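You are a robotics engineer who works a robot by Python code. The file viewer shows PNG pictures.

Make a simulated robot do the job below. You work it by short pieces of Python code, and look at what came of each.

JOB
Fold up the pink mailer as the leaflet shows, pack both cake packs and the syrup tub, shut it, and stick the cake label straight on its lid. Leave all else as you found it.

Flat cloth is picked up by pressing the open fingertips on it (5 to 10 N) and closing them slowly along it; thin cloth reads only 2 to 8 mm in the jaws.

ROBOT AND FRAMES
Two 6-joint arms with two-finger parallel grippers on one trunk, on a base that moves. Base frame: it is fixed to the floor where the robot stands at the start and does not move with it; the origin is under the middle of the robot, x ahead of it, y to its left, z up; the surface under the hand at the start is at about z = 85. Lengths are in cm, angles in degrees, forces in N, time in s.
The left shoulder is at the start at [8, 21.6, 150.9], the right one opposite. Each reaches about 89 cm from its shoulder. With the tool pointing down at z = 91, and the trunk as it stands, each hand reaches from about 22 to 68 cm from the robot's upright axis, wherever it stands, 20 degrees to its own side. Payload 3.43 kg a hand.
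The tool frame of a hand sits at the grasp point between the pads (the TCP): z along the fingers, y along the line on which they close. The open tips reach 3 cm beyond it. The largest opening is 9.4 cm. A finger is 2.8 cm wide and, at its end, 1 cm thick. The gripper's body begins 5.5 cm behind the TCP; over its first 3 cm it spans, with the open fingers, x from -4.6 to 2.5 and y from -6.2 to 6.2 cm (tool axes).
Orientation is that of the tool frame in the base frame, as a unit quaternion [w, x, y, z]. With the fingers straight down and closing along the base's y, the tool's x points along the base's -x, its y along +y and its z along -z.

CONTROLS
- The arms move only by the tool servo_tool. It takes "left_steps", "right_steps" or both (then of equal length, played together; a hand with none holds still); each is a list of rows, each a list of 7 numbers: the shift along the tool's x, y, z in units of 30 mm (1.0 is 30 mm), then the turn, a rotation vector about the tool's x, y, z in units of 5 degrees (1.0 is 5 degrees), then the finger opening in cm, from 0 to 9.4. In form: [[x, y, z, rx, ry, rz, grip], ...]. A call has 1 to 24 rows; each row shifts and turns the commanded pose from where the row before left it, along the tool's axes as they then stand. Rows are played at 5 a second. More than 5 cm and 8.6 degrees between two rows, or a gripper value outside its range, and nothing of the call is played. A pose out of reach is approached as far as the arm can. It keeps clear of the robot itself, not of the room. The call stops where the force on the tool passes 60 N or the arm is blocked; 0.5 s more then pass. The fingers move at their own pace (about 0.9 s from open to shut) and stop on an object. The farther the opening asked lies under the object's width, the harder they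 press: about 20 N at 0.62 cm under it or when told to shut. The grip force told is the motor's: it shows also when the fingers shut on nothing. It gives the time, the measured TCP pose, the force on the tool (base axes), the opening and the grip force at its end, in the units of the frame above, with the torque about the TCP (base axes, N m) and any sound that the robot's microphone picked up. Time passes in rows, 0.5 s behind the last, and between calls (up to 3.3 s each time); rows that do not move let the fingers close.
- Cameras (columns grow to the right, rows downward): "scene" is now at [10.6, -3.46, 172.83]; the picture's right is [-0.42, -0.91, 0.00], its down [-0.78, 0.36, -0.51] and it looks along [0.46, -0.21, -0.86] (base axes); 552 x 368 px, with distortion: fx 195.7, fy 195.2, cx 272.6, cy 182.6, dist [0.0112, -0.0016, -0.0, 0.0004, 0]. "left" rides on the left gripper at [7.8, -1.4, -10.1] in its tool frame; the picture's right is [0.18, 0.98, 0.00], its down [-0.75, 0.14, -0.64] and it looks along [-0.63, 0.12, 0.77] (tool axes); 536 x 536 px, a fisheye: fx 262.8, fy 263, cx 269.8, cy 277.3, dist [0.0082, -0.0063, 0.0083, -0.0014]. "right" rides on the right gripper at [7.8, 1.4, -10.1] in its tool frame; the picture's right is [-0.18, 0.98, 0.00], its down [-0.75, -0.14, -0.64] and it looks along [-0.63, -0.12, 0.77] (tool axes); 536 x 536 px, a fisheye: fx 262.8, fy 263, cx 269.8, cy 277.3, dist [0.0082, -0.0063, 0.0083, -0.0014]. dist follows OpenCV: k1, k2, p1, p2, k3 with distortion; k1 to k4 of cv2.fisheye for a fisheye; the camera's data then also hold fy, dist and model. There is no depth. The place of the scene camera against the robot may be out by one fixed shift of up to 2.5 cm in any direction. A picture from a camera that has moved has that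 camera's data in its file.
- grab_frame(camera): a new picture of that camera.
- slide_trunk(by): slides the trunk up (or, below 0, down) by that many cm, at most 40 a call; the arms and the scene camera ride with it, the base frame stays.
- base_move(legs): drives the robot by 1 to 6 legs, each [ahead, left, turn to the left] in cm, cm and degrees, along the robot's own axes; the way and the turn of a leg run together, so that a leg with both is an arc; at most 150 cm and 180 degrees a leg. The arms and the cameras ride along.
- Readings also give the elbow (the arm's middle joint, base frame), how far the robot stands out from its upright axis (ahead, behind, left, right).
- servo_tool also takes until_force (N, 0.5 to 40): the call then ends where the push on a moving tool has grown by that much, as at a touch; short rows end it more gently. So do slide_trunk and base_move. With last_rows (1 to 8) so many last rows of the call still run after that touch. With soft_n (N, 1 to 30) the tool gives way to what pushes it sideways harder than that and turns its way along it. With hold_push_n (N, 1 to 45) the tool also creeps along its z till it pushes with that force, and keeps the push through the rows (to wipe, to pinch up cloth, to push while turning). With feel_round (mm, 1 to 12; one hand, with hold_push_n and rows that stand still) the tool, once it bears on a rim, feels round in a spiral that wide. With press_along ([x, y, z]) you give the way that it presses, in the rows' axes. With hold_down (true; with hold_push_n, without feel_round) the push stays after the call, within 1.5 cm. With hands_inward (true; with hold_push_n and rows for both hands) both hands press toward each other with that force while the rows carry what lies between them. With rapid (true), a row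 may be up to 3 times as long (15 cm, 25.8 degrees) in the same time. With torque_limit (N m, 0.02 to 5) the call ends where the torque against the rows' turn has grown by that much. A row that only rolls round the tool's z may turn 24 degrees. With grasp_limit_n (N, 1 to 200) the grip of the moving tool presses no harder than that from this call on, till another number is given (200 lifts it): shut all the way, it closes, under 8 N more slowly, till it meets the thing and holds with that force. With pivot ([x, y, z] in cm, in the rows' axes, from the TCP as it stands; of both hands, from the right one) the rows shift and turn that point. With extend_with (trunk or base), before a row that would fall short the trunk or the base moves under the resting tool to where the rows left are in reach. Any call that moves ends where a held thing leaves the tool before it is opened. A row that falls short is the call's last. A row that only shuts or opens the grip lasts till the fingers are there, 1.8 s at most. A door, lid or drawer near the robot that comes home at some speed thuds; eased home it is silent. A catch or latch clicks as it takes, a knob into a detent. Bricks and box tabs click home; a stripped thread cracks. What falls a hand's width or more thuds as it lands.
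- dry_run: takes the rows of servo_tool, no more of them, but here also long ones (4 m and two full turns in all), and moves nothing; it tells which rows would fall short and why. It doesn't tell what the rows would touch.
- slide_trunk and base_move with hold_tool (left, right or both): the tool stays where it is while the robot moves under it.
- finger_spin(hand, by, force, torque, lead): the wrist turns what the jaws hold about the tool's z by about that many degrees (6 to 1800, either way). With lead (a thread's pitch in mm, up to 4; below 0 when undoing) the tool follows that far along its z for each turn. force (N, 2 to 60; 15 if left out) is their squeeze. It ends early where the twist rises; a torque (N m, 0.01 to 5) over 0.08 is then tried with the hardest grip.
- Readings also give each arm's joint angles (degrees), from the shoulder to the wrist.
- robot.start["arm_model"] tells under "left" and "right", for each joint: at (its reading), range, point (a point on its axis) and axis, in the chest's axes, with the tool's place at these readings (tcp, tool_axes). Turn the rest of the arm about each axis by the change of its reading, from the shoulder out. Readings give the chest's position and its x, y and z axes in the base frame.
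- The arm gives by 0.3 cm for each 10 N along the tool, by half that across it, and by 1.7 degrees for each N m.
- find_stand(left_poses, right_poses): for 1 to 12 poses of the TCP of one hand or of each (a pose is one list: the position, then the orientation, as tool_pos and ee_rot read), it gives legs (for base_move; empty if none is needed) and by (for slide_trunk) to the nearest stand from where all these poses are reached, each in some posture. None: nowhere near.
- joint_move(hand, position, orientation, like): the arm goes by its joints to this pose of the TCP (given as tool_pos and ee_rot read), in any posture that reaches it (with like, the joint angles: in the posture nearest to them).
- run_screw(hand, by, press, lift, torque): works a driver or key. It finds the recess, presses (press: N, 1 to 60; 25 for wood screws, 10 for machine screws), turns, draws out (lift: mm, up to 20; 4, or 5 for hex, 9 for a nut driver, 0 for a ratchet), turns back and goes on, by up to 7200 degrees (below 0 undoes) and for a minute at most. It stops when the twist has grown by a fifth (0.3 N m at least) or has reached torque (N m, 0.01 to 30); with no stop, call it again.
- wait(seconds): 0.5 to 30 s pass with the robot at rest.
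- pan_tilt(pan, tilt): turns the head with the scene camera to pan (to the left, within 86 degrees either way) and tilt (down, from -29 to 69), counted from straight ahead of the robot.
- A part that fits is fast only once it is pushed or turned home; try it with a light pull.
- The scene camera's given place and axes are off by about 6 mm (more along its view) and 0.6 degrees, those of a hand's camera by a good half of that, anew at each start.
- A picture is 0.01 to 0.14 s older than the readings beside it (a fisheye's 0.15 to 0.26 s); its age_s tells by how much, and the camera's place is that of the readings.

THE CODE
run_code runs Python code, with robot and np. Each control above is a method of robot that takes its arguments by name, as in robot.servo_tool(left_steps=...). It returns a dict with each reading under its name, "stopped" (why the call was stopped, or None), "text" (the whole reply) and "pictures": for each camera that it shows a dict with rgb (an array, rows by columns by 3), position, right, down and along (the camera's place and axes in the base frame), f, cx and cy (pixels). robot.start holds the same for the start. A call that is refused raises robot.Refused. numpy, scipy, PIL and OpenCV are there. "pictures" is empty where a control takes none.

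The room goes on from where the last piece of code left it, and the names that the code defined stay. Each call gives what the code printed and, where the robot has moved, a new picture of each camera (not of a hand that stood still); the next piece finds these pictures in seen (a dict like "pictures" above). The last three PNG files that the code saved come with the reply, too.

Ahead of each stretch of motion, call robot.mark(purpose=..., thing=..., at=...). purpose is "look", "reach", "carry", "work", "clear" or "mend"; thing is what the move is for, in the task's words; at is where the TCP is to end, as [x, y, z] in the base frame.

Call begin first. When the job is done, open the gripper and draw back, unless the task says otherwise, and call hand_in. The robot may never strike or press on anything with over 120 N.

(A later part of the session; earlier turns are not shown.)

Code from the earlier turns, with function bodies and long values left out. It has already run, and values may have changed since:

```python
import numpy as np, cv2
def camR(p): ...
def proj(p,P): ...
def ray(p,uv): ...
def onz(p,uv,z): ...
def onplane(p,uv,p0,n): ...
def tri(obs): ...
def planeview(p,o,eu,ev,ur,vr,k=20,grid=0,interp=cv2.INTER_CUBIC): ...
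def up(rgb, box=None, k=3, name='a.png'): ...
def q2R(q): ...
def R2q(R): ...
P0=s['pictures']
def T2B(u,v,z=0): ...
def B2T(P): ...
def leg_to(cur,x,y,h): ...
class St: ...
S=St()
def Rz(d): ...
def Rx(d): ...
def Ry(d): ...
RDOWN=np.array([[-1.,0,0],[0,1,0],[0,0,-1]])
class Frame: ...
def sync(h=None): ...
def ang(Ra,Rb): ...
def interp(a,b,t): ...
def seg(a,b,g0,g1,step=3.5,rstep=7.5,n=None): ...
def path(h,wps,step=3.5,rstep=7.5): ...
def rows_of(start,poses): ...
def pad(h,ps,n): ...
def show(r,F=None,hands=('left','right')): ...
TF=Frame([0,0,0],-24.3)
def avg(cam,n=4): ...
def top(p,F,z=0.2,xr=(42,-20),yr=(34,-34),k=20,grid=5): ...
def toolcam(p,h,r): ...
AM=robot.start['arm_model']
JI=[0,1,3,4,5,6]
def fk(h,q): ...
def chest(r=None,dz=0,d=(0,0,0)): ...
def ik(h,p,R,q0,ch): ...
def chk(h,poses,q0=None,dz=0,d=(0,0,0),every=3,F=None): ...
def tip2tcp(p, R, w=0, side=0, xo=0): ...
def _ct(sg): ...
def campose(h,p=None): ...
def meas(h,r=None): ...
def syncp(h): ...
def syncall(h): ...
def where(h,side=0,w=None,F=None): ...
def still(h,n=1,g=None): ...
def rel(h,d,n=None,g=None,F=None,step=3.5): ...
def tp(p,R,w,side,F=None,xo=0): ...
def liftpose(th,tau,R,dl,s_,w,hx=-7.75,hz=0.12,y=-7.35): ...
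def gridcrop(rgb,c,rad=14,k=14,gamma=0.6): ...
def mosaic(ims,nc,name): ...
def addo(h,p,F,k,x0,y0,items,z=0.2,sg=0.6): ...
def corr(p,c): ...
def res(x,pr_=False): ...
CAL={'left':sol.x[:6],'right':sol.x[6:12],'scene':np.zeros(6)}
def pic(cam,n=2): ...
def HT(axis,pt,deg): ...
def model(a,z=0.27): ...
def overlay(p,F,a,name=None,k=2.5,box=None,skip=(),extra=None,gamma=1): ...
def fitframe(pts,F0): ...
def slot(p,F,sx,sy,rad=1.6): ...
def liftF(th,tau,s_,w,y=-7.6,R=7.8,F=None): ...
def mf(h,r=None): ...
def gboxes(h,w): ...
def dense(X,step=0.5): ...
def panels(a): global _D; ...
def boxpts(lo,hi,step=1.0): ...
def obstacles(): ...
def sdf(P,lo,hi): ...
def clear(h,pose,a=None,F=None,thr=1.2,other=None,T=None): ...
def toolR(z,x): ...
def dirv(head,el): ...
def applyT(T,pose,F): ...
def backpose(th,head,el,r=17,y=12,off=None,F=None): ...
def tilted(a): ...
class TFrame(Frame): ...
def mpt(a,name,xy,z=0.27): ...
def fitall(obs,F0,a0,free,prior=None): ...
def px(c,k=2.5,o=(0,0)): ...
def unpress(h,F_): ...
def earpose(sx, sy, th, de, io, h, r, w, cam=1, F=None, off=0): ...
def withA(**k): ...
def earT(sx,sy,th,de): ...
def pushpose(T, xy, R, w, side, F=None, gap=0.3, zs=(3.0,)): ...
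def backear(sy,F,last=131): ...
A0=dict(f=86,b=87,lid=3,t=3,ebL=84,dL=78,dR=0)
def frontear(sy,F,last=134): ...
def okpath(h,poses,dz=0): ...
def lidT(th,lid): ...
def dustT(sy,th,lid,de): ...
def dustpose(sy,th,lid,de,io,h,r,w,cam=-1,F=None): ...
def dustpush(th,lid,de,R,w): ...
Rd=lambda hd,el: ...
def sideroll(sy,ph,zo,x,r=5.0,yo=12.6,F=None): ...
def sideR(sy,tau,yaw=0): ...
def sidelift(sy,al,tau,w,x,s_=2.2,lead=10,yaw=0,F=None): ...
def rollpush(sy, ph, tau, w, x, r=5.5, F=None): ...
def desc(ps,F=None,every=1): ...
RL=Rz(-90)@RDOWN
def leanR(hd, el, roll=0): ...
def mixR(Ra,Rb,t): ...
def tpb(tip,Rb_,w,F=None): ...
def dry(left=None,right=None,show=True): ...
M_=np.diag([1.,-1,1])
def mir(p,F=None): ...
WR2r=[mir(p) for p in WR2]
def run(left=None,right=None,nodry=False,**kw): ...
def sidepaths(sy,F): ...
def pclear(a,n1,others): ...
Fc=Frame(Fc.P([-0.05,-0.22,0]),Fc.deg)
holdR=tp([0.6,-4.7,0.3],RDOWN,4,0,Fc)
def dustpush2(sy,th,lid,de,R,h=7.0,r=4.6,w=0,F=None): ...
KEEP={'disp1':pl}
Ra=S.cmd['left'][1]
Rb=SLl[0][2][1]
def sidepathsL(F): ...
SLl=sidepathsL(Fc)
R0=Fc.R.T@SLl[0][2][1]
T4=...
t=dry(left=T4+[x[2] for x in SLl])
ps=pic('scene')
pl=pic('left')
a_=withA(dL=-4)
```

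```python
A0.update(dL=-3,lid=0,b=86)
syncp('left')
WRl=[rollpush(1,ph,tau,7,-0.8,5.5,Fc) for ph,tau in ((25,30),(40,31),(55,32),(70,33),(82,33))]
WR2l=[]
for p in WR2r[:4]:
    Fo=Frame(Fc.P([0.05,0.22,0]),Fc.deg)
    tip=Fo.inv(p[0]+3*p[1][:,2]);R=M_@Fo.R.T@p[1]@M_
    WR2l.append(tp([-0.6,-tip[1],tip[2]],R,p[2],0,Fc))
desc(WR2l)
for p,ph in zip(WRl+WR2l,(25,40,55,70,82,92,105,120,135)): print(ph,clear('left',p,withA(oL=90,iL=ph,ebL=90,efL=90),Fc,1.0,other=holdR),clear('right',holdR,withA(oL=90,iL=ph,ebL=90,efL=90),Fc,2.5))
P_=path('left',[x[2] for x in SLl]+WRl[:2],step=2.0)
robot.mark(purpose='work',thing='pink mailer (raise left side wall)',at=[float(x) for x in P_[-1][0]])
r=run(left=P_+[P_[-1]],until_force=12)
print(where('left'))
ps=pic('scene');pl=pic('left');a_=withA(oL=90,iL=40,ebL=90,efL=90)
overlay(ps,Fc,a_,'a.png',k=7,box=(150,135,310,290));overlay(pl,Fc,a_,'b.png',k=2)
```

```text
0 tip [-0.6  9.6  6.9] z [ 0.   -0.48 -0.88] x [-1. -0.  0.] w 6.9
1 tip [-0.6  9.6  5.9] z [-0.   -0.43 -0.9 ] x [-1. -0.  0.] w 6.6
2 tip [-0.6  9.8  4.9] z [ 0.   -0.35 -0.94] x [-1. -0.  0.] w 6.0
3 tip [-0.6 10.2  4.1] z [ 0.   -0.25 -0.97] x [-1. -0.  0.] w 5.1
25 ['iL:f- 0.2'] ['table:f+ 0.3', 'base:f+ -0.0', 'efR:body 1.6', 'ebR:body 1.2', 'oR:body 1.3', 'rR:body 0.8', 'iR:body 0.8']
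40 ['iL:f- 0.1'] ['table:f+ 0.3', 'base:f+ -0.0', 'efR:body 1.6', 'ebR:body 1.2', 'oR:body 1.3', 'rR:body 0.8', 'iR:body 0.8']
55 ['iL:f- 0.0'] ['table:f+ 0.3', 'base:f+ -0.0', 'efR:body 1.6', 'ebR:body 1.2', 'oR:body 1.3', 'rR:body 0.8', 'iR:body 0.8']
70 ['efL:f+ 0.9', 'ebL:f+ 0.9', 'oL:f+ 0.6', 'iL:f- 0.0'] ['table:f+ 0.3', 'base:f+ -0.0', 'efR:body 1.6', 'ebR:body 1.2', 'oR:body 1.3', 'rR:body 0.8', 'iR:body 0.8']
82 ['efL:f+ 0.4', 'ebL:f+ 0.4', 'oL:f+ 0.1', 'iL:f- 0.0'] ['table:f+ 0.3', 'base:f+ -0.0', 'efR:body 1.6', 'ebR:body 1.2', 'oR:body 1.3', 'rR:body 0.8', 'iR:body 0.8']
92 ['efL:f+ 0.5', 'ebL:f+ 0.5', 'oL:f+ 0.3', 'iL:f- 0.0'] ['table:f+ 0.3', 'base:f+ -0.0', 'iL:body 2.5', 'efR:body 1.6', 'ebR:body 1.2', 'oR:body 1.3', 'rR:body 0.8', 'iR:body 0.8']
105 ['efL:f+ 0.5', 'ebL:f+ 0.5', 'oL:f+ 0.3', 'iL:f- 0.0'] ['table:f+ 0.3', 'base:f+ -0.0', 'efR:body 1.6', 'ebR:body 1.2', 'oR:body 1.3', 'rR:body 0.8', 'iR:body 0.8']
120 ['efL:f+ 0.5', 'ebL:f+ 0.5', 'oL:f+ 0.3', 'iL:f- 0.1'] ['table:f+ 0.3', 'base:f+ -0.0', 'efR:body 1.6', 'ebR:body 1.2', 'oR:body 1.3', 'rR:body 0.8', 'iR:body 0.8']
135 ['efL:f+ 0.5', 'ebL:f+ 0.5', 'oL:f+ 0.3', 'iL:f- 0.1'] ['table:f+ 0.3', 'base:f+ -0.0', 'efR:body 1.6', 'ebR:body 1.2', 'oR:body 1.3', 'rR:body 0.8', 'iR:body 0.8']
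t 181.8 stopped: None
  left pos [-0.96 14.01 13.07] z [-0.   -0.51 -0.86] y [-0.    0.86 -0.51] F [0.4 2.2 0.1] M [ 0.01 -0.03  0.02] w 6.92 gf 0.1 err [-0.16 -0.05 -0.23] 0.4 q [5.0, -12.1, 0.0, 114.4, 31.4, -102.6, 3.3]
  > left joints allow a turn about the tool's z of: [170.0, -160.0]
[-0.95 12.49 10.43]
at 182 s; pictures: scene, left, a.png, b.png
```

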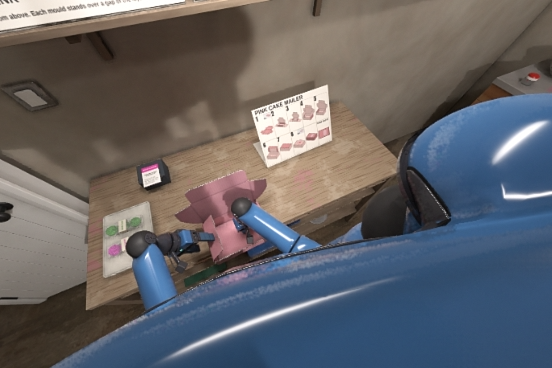

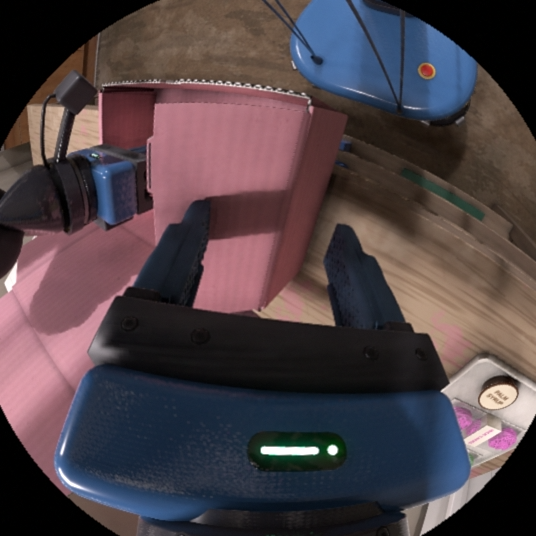

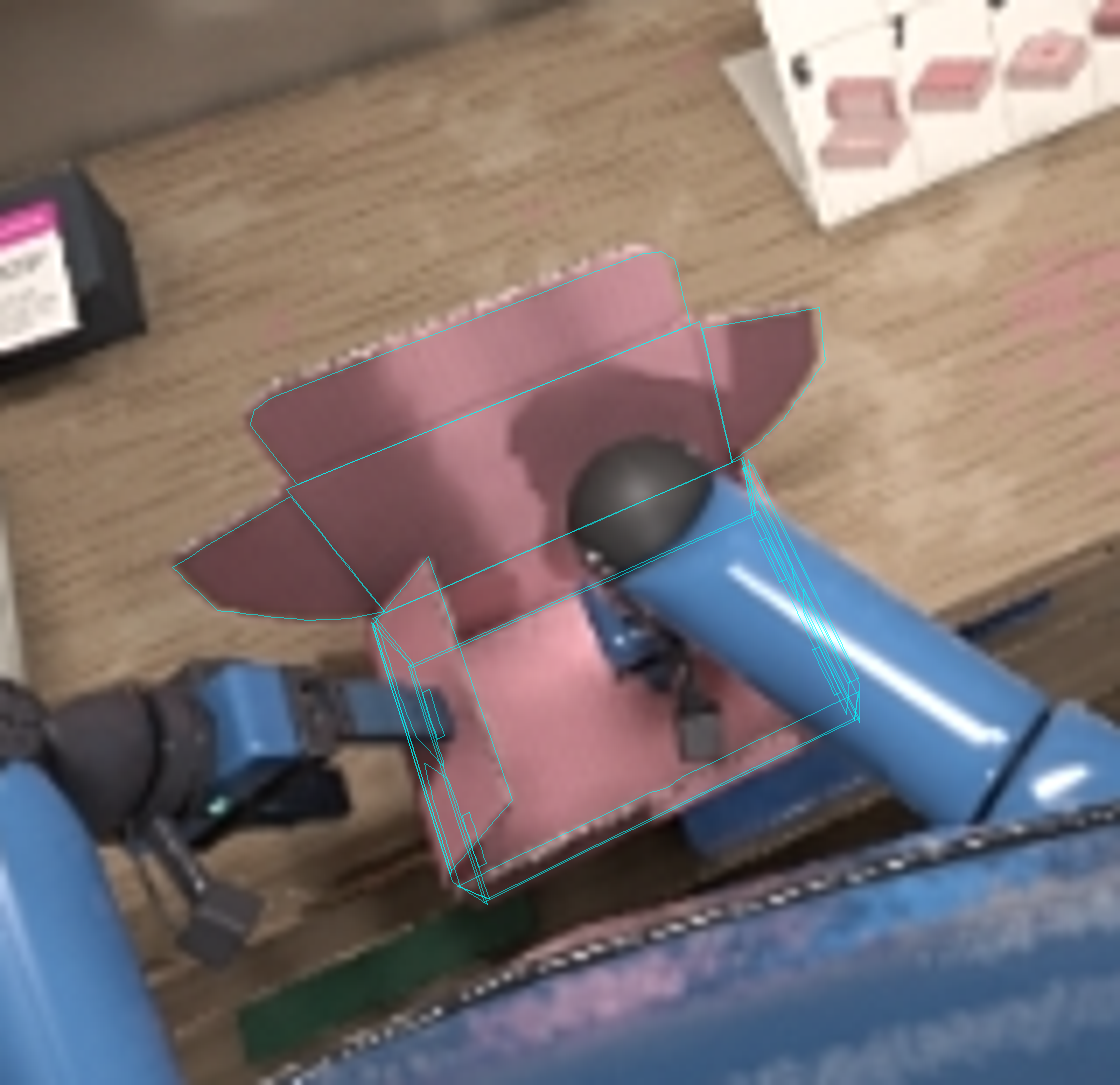

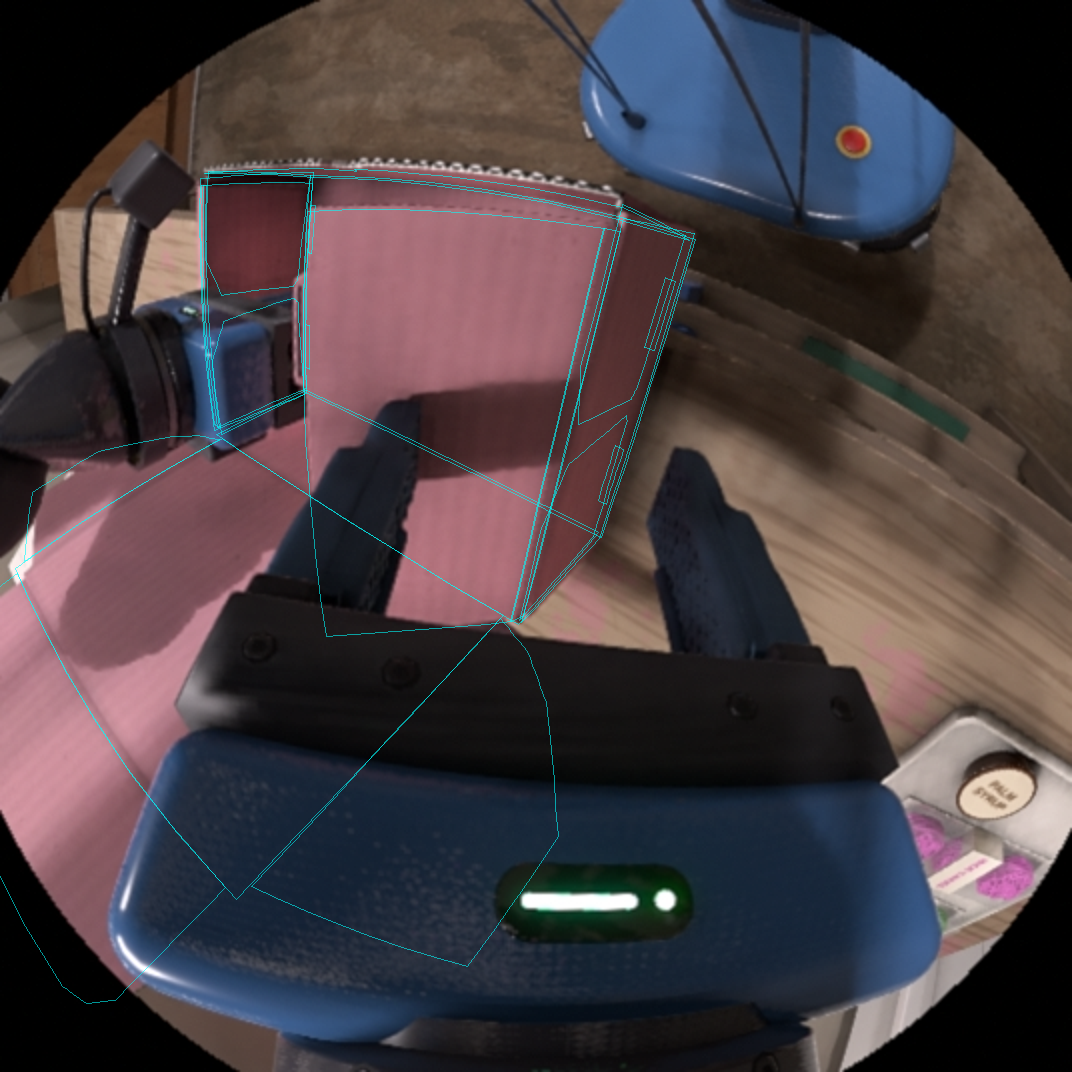

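```python
KEEP['items1']=pic('left',4)
syncp('left')
fin=[tp([-0.4,10.6,3.0],sideR(1,6),4.1,0,Fc),tp([-0.2,10.95,1.8],sideR(1,1.5),3.35,0,Fc)]
P_=path('left',WRl[2:]+WR2l+fin,step=1.0,rstep=3.5);print(len(P_))
sq=[tp([0,11.4,1.15],sideR(1,0),2.4,0,Fc)]
robot.mark(purpose='work',thing='pink mailer (roll left inner panel down)',at=[float(x) for x in tp([0,12.2,1.3],RDOWN,0,0,Fc)[0]])
r=run(left=P_+[P_[-1]],until_force=22,grasp_limit_n=200)
print(where('left'),mf('left'))
if not r['stopped']:
    P_=path('left',[sq[0]+(2,),tp([0,11.9,1.1],sideR(1,0),0,0,Fc)+(3,),tp([0,12.45,1.4],sideR(1,-1.3),0,0,Fc)+(4,)])
    r=run(left=P_+[P_[-1]]*3)
    print(where('left'),mf('left'))
pl=pic('left',3);pr=pic('right',3)
g=(255*(pl['rgb']/255.)**0.6).astype(np.uint8);up(g,box=(190,60,400,330),k=4,name='b.png')
g=(255*(pr['rgb']/255.)**0.6).astype(np.uint8);up(g,box=(400,80,536,330),k=4,name='c.png')
```

```text
19
t 187.5 stopped: None
  left pos [-0.06 11.07  4.86] z [-0.01 -0.02 -1.  ] y [ 0.    1.   -0.02] F [-0.   2.6  0.6] M [-0.05  0.02  0.03] w 3.27 gf 2.3 err [0.14 0.05 0.06] 0.4 q [-19.8, -7.8, 0.0, 100.8, 1.5, -92.8, 21.1]
  > left joints allow a turn about the tool's z of: [190.0, -150.0]
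[-0.03 11.07  1.95] [-0.03  2.6   0.6 ]
t 190.8 stopped: None
  left pos [ 0.22 11.99  4.97] z [-0.01 -0.   -1.  ] y [ 0.  1. -0.] F [ -4.2 -10.6  11.6] M [-0.92  0.21  0.07] w 1.78 gf 16.0 err [ 0.22 -0.39  0.57] 1.5 q [-18.8, -7.6, 0.0, 100.6, 0.6, -93.5, 19.8]
  > left joints allow a turn about the tool's z of: [190.0, -150.0]
[-0.02 11.87  1.92] [ -5.81 -12.89  11.14]
at 191 s; pictures: scene, left, b.png, c.png
```

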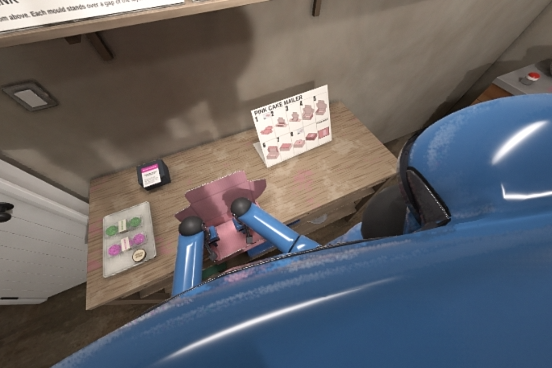

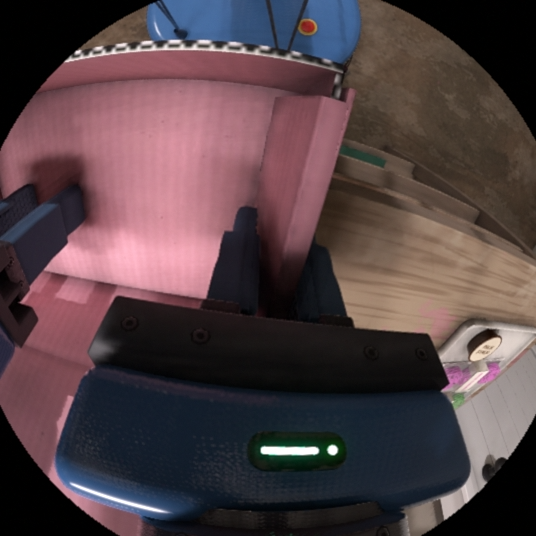

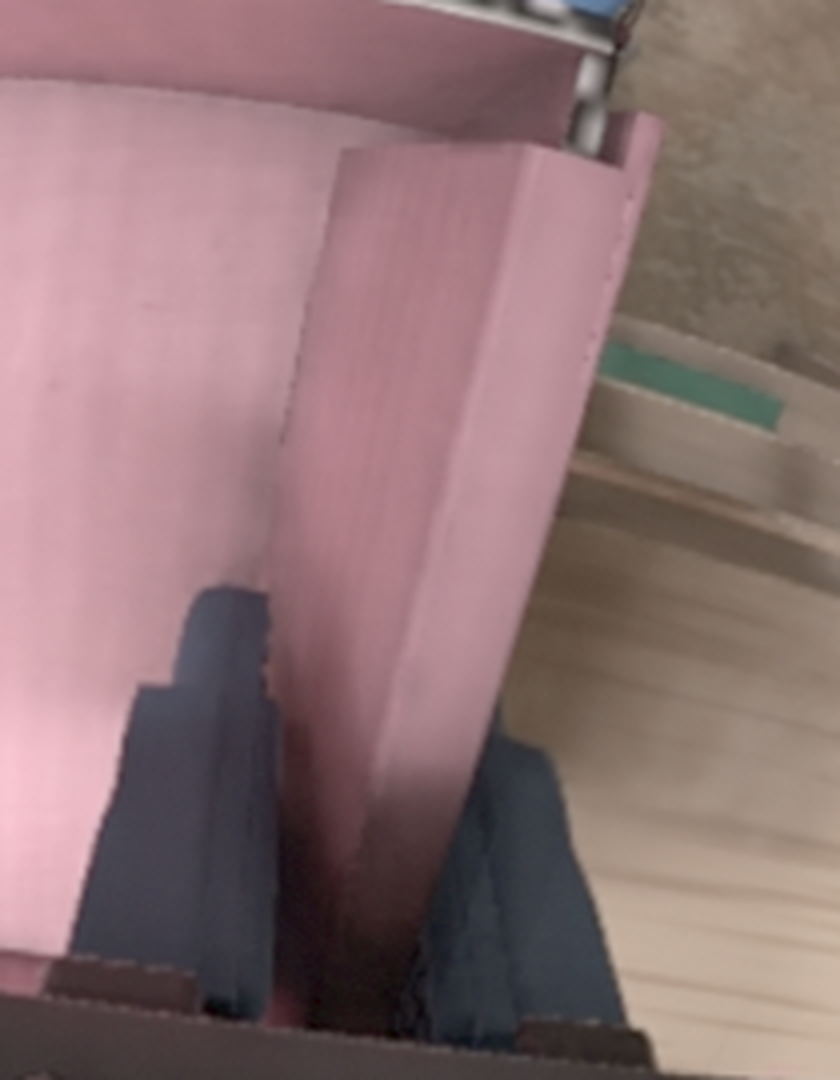

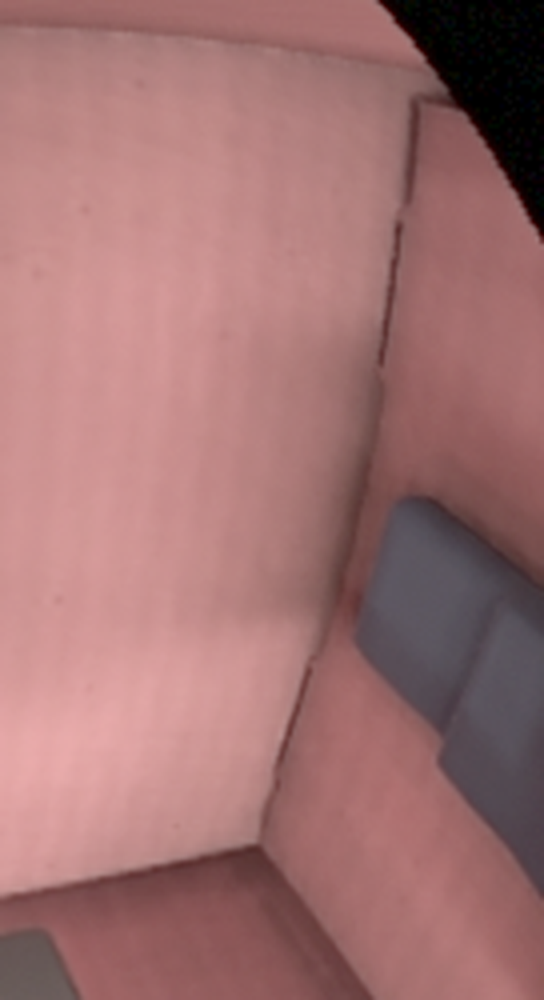

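```python
P_=path('left',[tp([-0.1,12.4,2.2],sideR(1,-1.3),0,0,Fc)+(3,)])
r=run(left=P_+[P_[-1]]*4)
print(where('left'),mf('left'),mf('right'))
pl=pic('left',3);pr=pic('right',3)
g=(255*(pl['rgb']/255.)**0.6).astype(np.uint8);up(g,box=(190,60,400,330),k=4,name='b.png')
g=(255*(pr['rgb']/255.)**0.6).astype(np.uint8);up(g,box=(400,80,536,330),k=4,name='c.png')
```

```text
t 192.6 stopped: None
  left pos [ 0.07 12.26  4.86] z [-0.01  0.01 -1.  ] y [0.   1.   0.01] F [ 1.  -5.7 -8.7] M [-0.41  0.02  0.03] w 1.28 gf 20.0 err [ 0.17 -0.07 -0.34] 0.6 q [-19.3, -7.7, 0.0, 101.0, -0.7, -94.1, 20.5]
  > left joints allow a turn about the tool's z of: [190.0, -150.0]
[ 0.09 12.34  1.94] [ 0.66 -6.75 -7.66] [-4.92 -0.18 33.7 ]
at 193 s; pictures: scene, left, b.png, c.png
```

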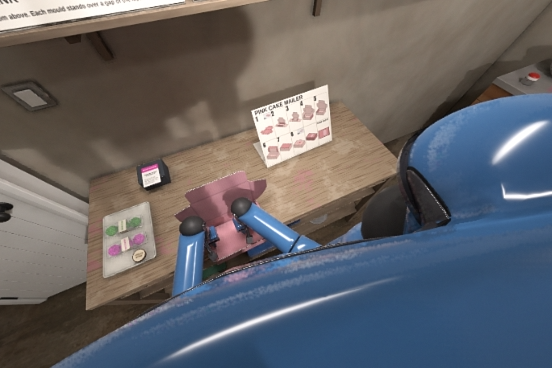

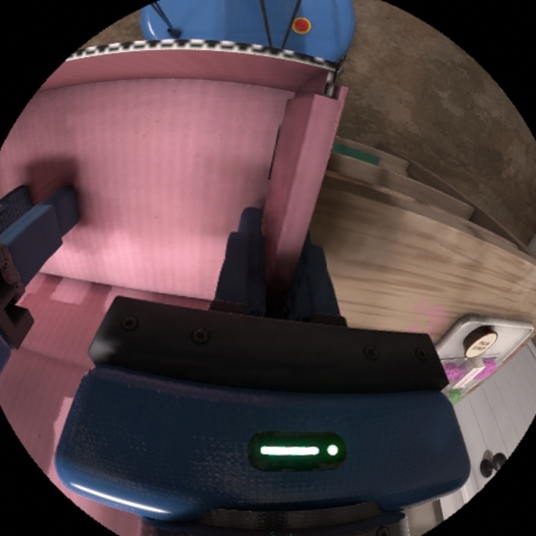

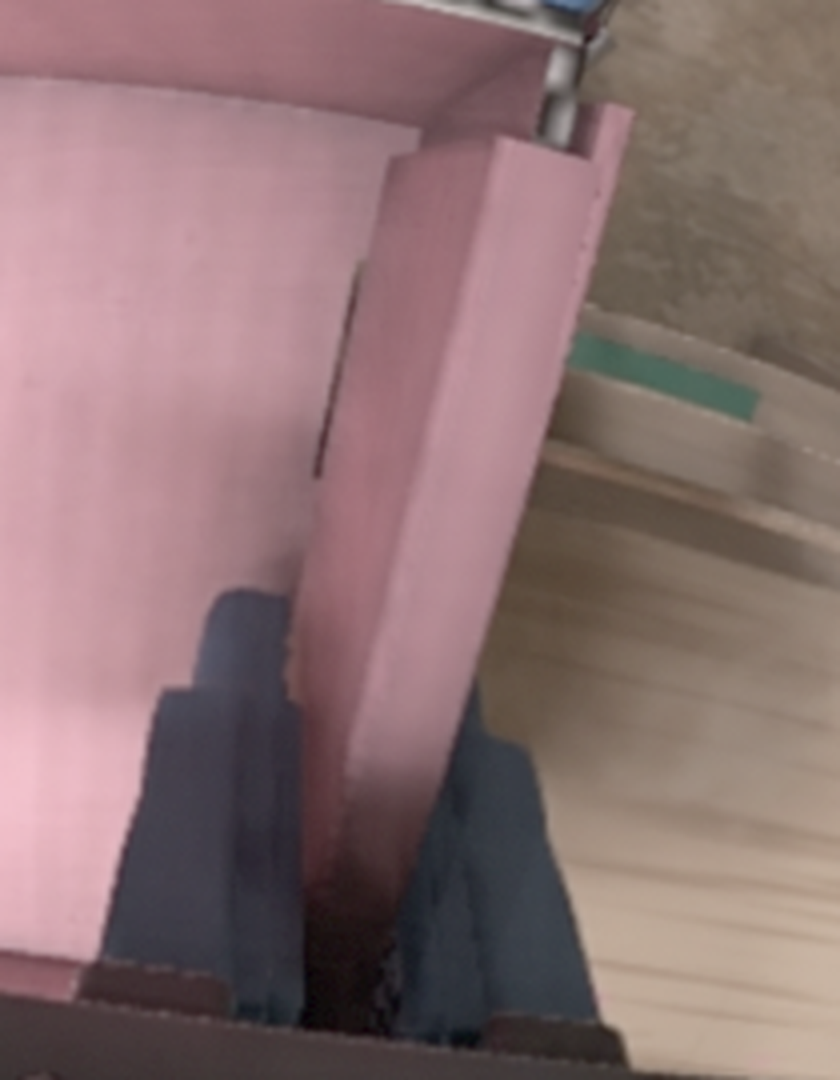

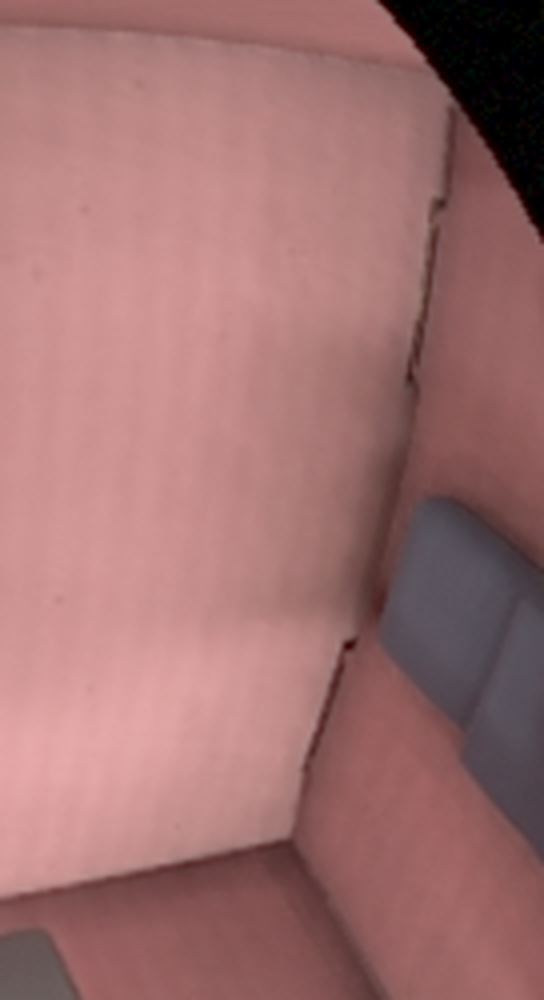

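```python
KEEP['items2']=pic('left',4);KEEP['sc1']=pic('scene',6)
p0=corr(P0['left'],CAL['left']);KEEP['p0']=p0
print(TF.inv(p0['position']),TF.inv(KEEP['items1']['position']),TF.inv(KEEP['sc1']['position']),TF.o)
up(p0['rgb'],box=(40,30,280,270),k=5,name='a.png')
up(KEEP['items1']['rgb'],box=(430,345,536,480),k=8,name='b.png')
up(KEEP['sc1']['rgb'],box=(95,195,165,282),k=12,name='c.png')
```

```text
[ 40.82698252  20.34713082 115.83636135] [ 29.95839035 -16.17618233 107.35902521] [  9.71194332 -36.72171352 171.05869991] [0. 0. 0.]
at 193 s; pictures: a.png, b.png, c.png
```

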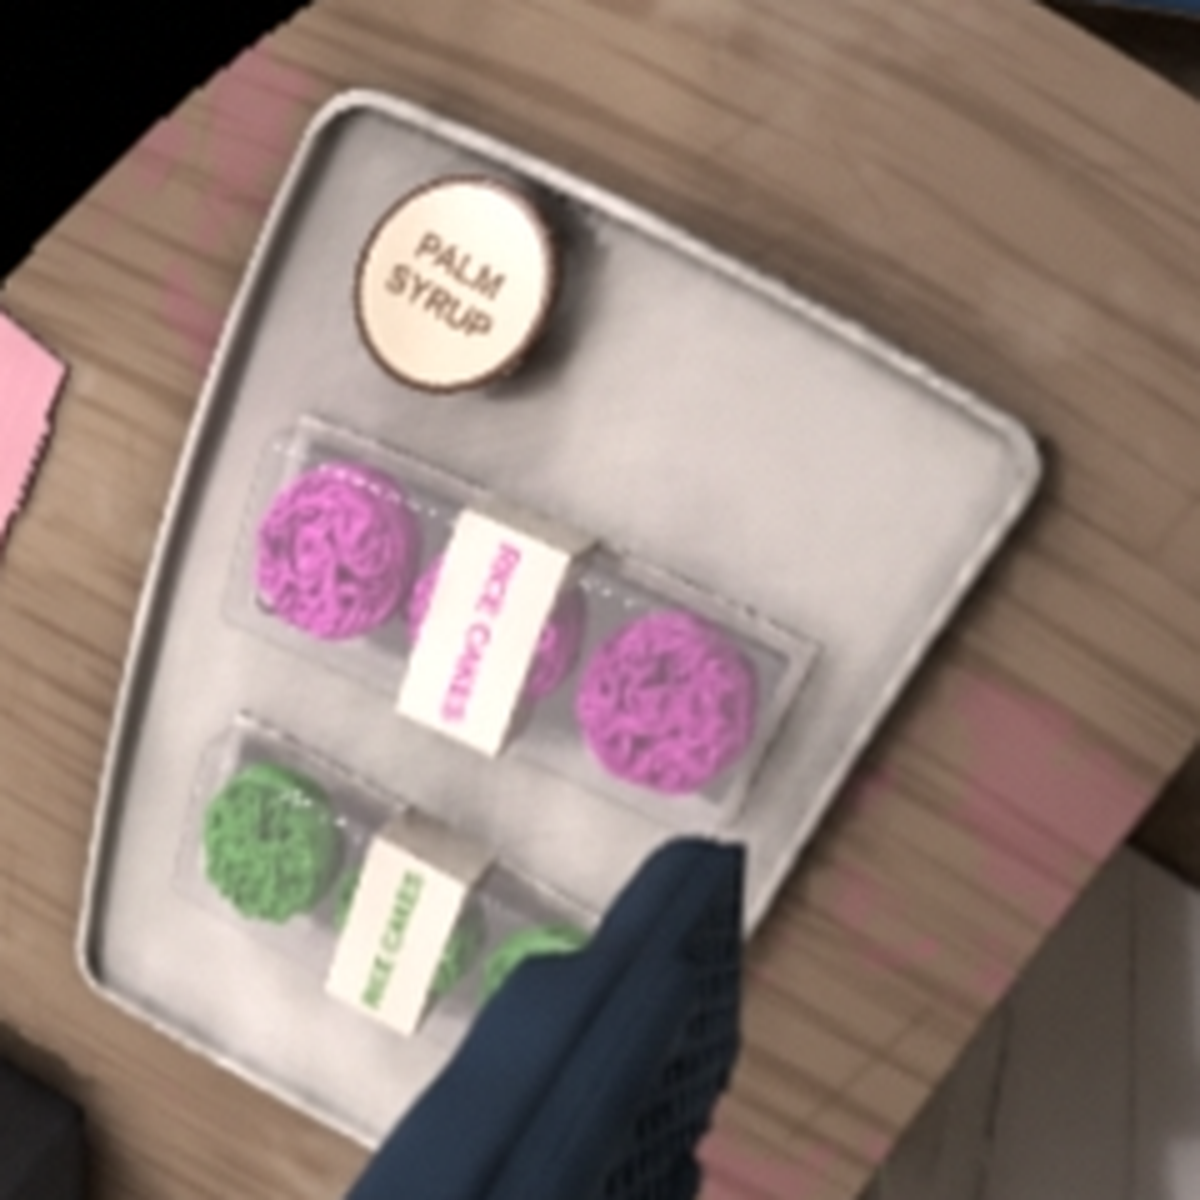

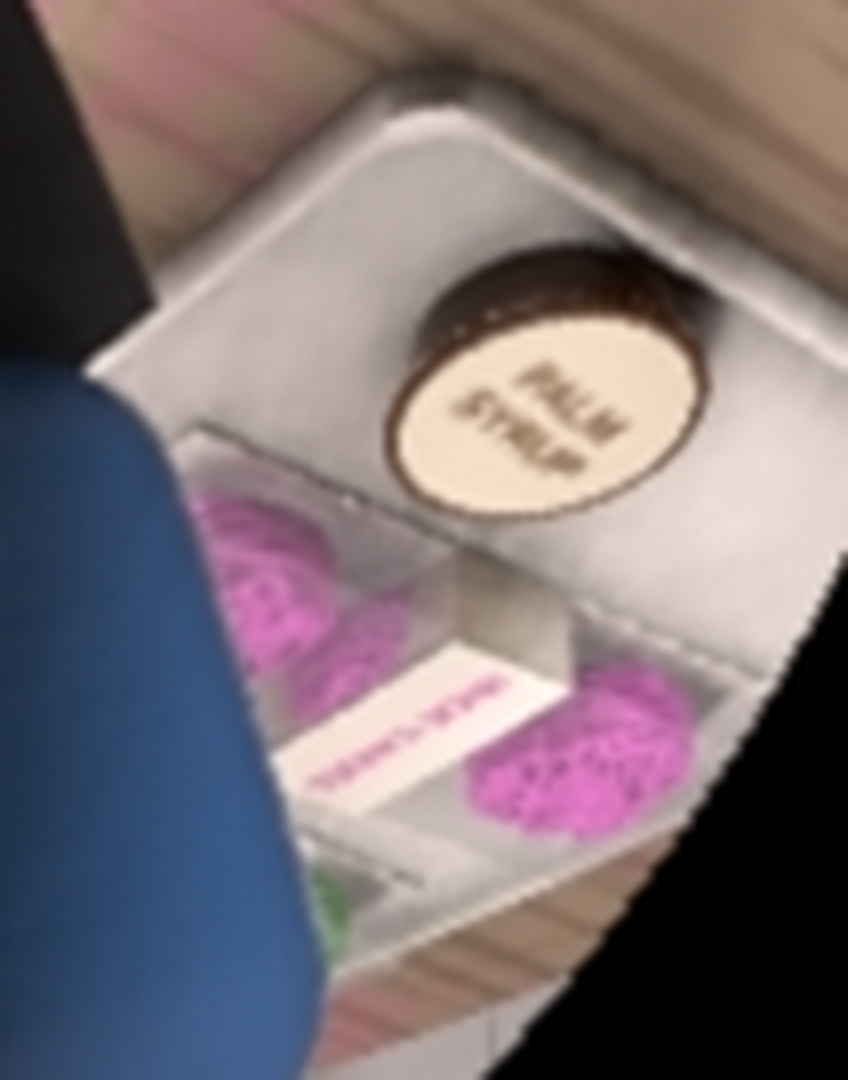

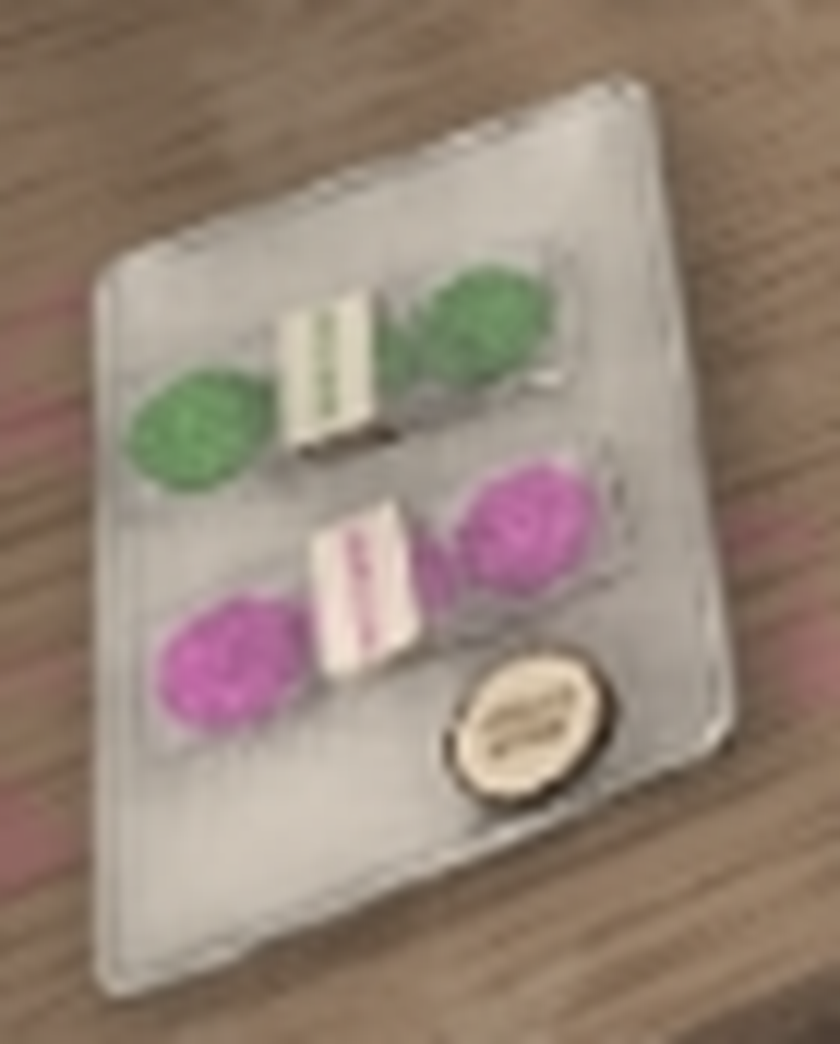

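```python
pA,pB,pC=p0,KEEP['items1'],KEEP['sc1']
a=lambda u,v:(pA,px((u,v),5,(40,30)));b=lambda u,v:(pB,px((u,v),8,(430,345)));c=lambda u,v:(pC,px((u,v),12,(95,195)))
pts={'purple band near right':[a(464,508),b(457,643),c(413,645)],
'purple band near left':[a(572,557),b(572,690),c(327,681)],
'purple band far left':[a(494,756),b(352,815),c(312,533)],
'purple band far right':[a(398,708),c(393,500)],
'purple band foot right':[a(495,497),b(457,545)],
'purple band foot left':[a(600,543),b(570,605)],
'purple foot near right':[a(302,416),b(200,428)],
'green band near right':[a(378,835),c(372,425)],'green band near left':[a(467,886),c(285,450)],
'green band far left':[a(412,1035),c(281,317)],'green band far right':[a(328,990),c(370,288)],
'tub lid centre':[a(452,283),b(548,415),c(525,725)]}
for k,o in pts.items():
    X,e=tri(o);print(k,TF.inv(X).round(2),np.round(e,2))
for k,uv in {'p foot near right':(302,416),'p foot near left':(820,648),'g foot near right':(240,712)}.items(): print(k,TF.inv(onz(pA,a(*uv)[1],85.45)).round(2))
```

```text
purple band near right [51.75  9.43 87.28] [0.18 0.22 0.29]
purple band near left [51.68 12.34 87.17] [0.14 0.16 0.16]
purple band far left [57.21 12.54 87.17] [0.11 0.19 0.17]
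purple band far right [57.07  9.73 87.69] [0.02 0.02]
purple band foot right [51.9   9.25 85.25] [0.17 0.17]
purple band foot left [51.71 12.27 85.38] [0.11 0.11]
purple foot near right [52.24  3.24 85.28] [0.15 0.15]
green band near right [60.51 10.31 87.59] [0.11 0.11]
green band near left [60.71 13.14 87.61] [0. 0.]
green band far left [66.16 13.03 87.52] [0.04 0.04]
green band far right [66.17 10.11 87.39] [0.05 0.05]
tub lid centre [47.4   6.51 86.71] [0.13 0.24 0.26]
p foot near right [52.33  3.24 85.45]
p foot near left [51.44 18.27 85.45]
g foot near right [60.74  4.19 85.45]
at 193 s; pictures: none, as the robot has not moved
```

```python
def height(p,uv_foot,uv_top,z0):
    f=onz(p,uv_foot,z0);r_=ray(p,uv_top);o=np.array(p['position']);t=((f-o)[:2]@r_[:2])/(r_[:2]@r_[:2]);X=o+t*r_;return TF.inv(f).round(2),round(X[2]-z0,2),np.linalg.norm((X-f)[:2]).round(2)
print(height(pA,a(495,497)[1],a(464,508)[1],85.3),height(pA,a(600,543)[1],a(572,557)[1],85.3))
print(height(pB,b(457,545)[1],b(457,643)[1],85.3),height(pB,b(570,605)[1],b(572,690)[1],85.3))
print(height(pA,a(408,805)[1],a(378,835)[1],85.3),height(pA,a(493,858)[1],a(467,886)[1],85.3))
for k,o in pts.items():
    oo=[x for x in o if x[0] is not pC]
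    if len(oo)==2:
        X,e=tri(oo);print(k,TF.inv(X).round(2),np.round(e,2))
for z in (2.4,):
    planeview(pA,TF.P([0,0,85+z]),TF.R[:,1],TF.R[:,0],(22,-1),(74,42),k=30,grid=2).save('a.png')
    planeview(pC,TF.P([0,0,85+z]),TF.R[:,1],TF.R[:,0],(22,-1),(74,42),k=30,grid=2).save('c.png')
up(KEEP['items2']['rgb'],box=(430,305,536,420),k=8,name='b.png')
```

```text
(array([52.05,  9.18, 85.3 ]), np.float64(1.64), np.float64(0.03)) (array([51.85, 12.2 , 85.3 ]), np.float64(1.72), np.float64(0.02))
(array([51.64,  9.17, 85.3 ]), np.float64(1.92), np.float64(0.01)) (array([51.65, 12.36, 85.3 ]), np.float64(1.7), np.float64(0.01))
(array([60.92, 10.07, 85.3 ]), np.float64(1.84), np.float64(0.08)) (array([61.12, 12.97, 85.3 ]), np.float64(1.71), np.float64(0.02))
purple band near right [51.85  9.28 87.14] [0.1 0.1]
purple band near left [51.71 12.26 87.08] [0.11 0.11]
purple band far left [57.16 12.48 87.11] [0.13 0.13]
purple band foot right [51.9   9.25 85.25] [0.17 0.17]
purple band foot left [51.71 12.27 85.38] [0.11 0.11]
purple foot near right [52.24  3.24 85.28] [0.15 0.15]
tub lid centre [47.4   6.35 86.56] [0.1 0.1]
at 193 s; pictures: a.png, c.png, b.png
```

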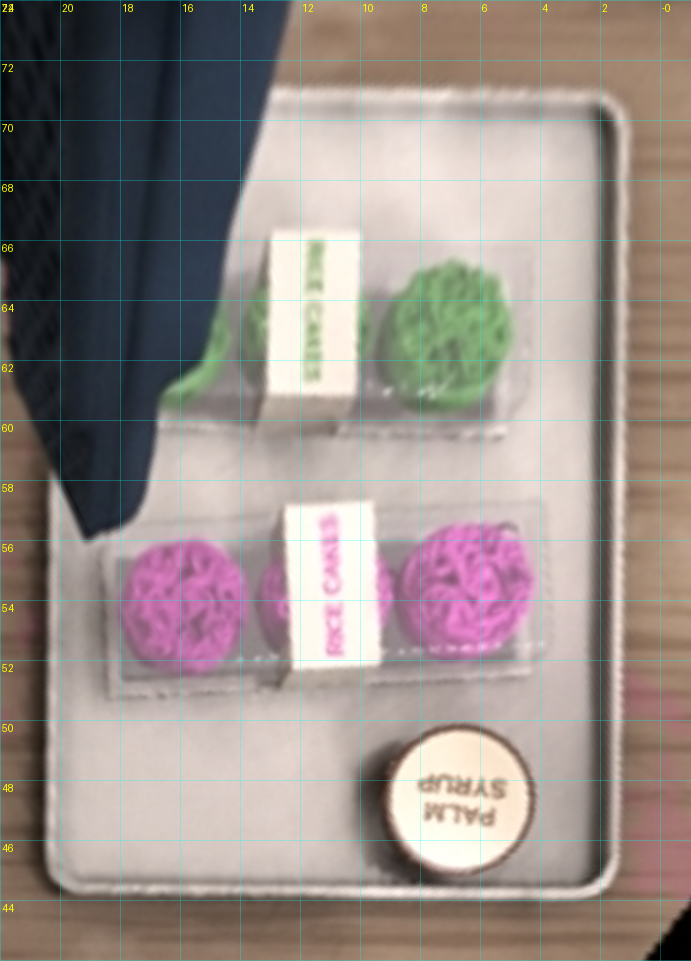

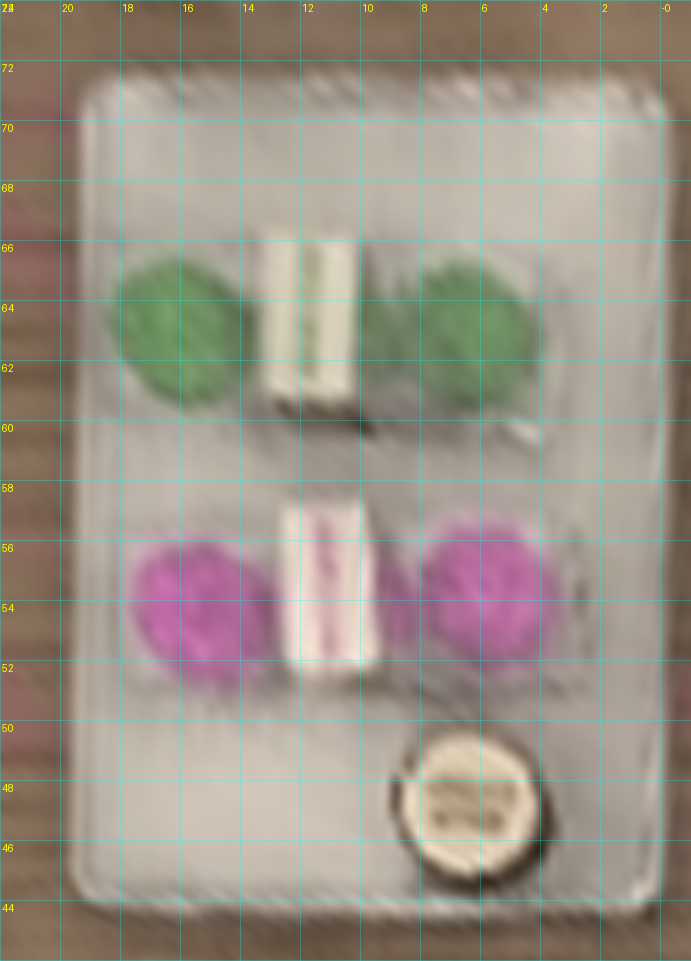

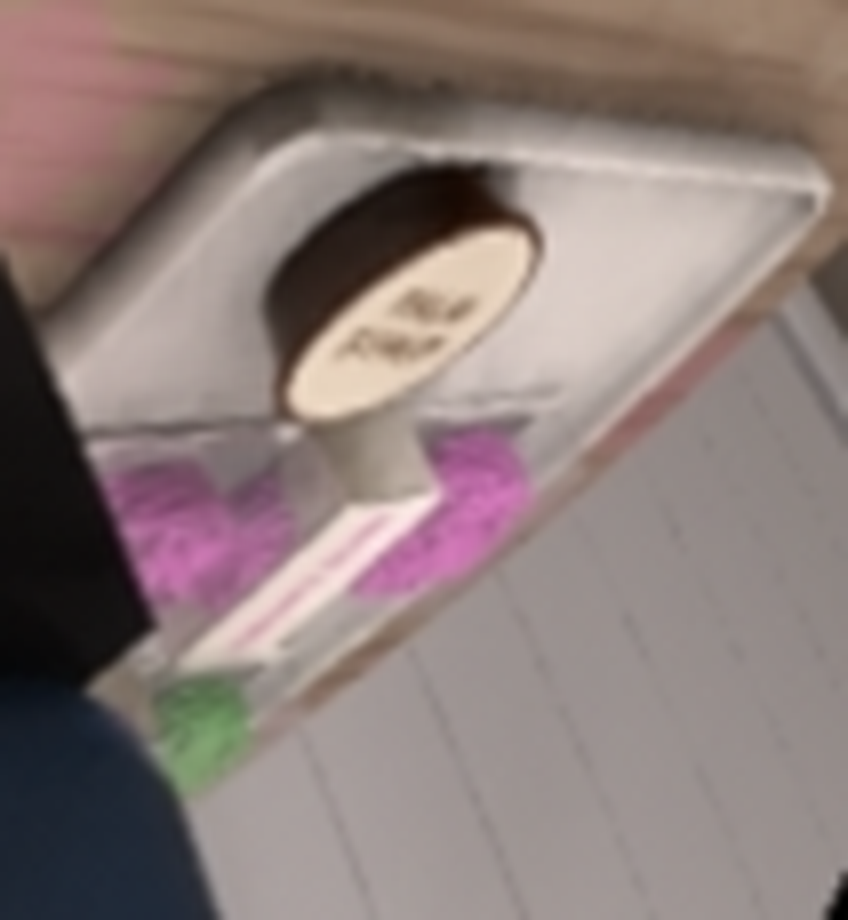

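```python
def tf(u,v,z,R,w=0): return (TF.P([u,v,85+z])-3*(TF.R@R)[:,2],TF.R@R,w)
def q_of(h,p,dz=0,d=(0,0,0),q0=None):
    ch=chest(dz=dz,d=TF.R@np.array(d,float));q,e=ik(h,p[0],p[1],q0 if q0 is not None else [0,0,0,90,0,-90,-60 if h=='left' else 60],ch);return np.round(q[JI]).astype(int).tolist(),round(e,1)
print(AM['left']['range'],TF.inv(S.r['chest position']))
for d in ((0,0,0),(4,8,0),(6,10,0)):
  for dz in (0,-8,-14):
    print('base',d,'dz',dz)
    print('  green',q_of('left',tf(63.5,11.6,0.6,RL),dz,d),'up',q_of('left',tf(60,5,8,RL),dz,d))
    for ub,vb in ((48,-33),(50,-25)):
        print('  box',ub,vb,'high',q_of('left',tf(ub-3,vb-3,10.5,RL),dz,d),'low',q_of('left',tf(ub-3,vb-3,0.8,RL),dz,d))
```

```text
[[-107.0, 107.0], [-66.0, 124.0], [0.0, 0.0], [2.0, 147.0], [-164.0, 164.0], [-115.0, 115.0], [-172.0, 172.0]] [  1.53845453 -33.29690012 148.66      ]
base (0, 0, 0) dz 0
  green ([23, 50, 12, 0, -59, -113], np.float64(1.9)) up ([18, 30, 62, 0, -92, -108], np.float64(0.0))
  box 48 -33 high ([-34, 12, 93, 0, -105, -56], np.float64(0.0)) low ([-34, 12, 76, 0, -88, -56], np.float64(0.0))
  box 50 -25 high ([-23, 9, 98, 0, -107, -67], np.float64(0.0)) low ([-23, 9, 81, 0, -89, -67], np.float64(0.0))
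base (0, 0, 0) dz -8
  green ([23, 44, 38, 0, -82, -113], np.float64(0.0)) up ([18, 31, 75, 0, -106, -108], np.float64(0.0))
  box 48 -33 high ([-34, 16, 103, 0, -119, -56], np.float64(0.0)) low ([-34, 12, 90, 0, -103, -56], np.float64(0.0))
  box 50 -25 high ([-23, 13, 108, 0, -120, -67], np.float64(0.0)) low ([-23, 9, 95, 0, -104, -67], np.float64(0.0))
base (0, 0, 0) dz -14
  green ([23, 42, 53, 0, -95, -113], np.float64(0.0)) up ([18, 33, 82, 0, -115, -108], np.float64(0.0))
  box 48 -33 high ([-34, 20, 109, 0, -129, -56], np.float64(0.0)) low ([-34, 14, 99, 0, -113, -56], np.float64(0.0))
  box 50 -25 high ([-23, 17, 113, 0, -131, -67], np.float64(0.0)) low ([-23, 11, 103, 0, -114, -67], np.float64(0.0))
base (4, 8, 0) dz 0
  green ([17, 32, 46, 0, -77, -107], np.float64(0.0)) up ([11, 19, 79, 0, -98, -101], np.float64(0.0))
  box 48 -33 high ([-46, 16, 88, 0, -104, -44], np.float64(0.0)) low ([-46, 16, 70, 0, -87, -44], np.float64(0.0))
  box 50 -25 high ([-36, 10, 97, 0, -106, -54], np.float64(0.0)) low ([-36, 10, 79, 0, -89, -54], np.float64(0.0))
base (4, 8, 0) dz -8
  green ([17, 28, 66, 0, -94, -107], np.float64(0.0)) up ([11, 21, 91, 0, -112, -101], np.float64(0.0))
  box 48 -33 high ([-46, 19, 99, 0, -118, -44], np.float64(0.0)) low ([-46, 15, 86, 0, -101, -44], np.float64(0.0))
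  box 50 -25 high ([-36, 13, 107, 0, -120, -54], np.float64(0.0)) low ([-36, 9, 94, 0, -103, -54], np.float64(0.0))
base (4, 8, 0) dz -14
  green ([17, 29, 76, 0, -105, -107], np.float64(0.0)) up ([11, 24, 97, 0, -121, -101], np.float64(0.0))
  box 48 -33 high ([-46, 23, 104, 0, -127, -44], np.float64(0.0)) low ([-46, 17, 94, 0, -111, -44], np.float64(0.0))
  box 50 -25 high ([-36, 18, 112, 0, -130, -54], np.float64(0.0)) low ([-36, 11, 102, 0, -114, -54], np.float64(0.0))
base (6, 10, 0) dz 0
  green ([16, 26, 56, 0, -81, -106], np.float64(0.0)) up ([9, 15, 85, 0, -100, -99], np.float64(0.0))
  box 48 -33 high ([-49, 16, 88, 0, -104, -41], np.float64(0.0)) low ([-49, 16, 70, 0, -86, -41], np.float64(0.0))
  box 50 -25 high ([-40, 9, 97, 0, -107, -50], np.float64(0.0)) low ([-40, 9, 80, 0, -89, -50], np.float64(0.0))
base (6, 10, 0) dz -8
  green ([16, 23, 74, 0, -97, -106], np.float64(0.0)) up ([9, 17, 96, 0, -114, -99], np.float64(0.0))
  box 48 -33 high ([-49, 19, 98, 0, -117, -41], np.float64(0.0)) low ([-49, 16, 86, 0, -101, -41], np.float64(0.0))
  box 50 -25 high ([-40, 13, 107, 0, -120, -50], np.float64(0.0)) low ([-40, 9, 95, 0, -104, -50], np.float64(0.0))
base (6, 10, 0) dz -14
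  green ([16, 24, 83, 0, -107, -106], np.float64(0.0)) up ([9, 21, 102, 0, -123, -99], np.float64(0.0))
  box 48 -33 high ([-49, 23, 104, 0, -127, -41], np.float64(0.0)) low ([-49, 17, 94, 0, -111, -41], np.float64(0.0))
  box 50 -25 high ([-40, 18, 113, 0, -130, -50], np.float64(0.0)) low ([-40, 11, 103, 0, -114, -50], np.float64(0.0))
at 193 s; pictures: none, as the robot has not moved
```

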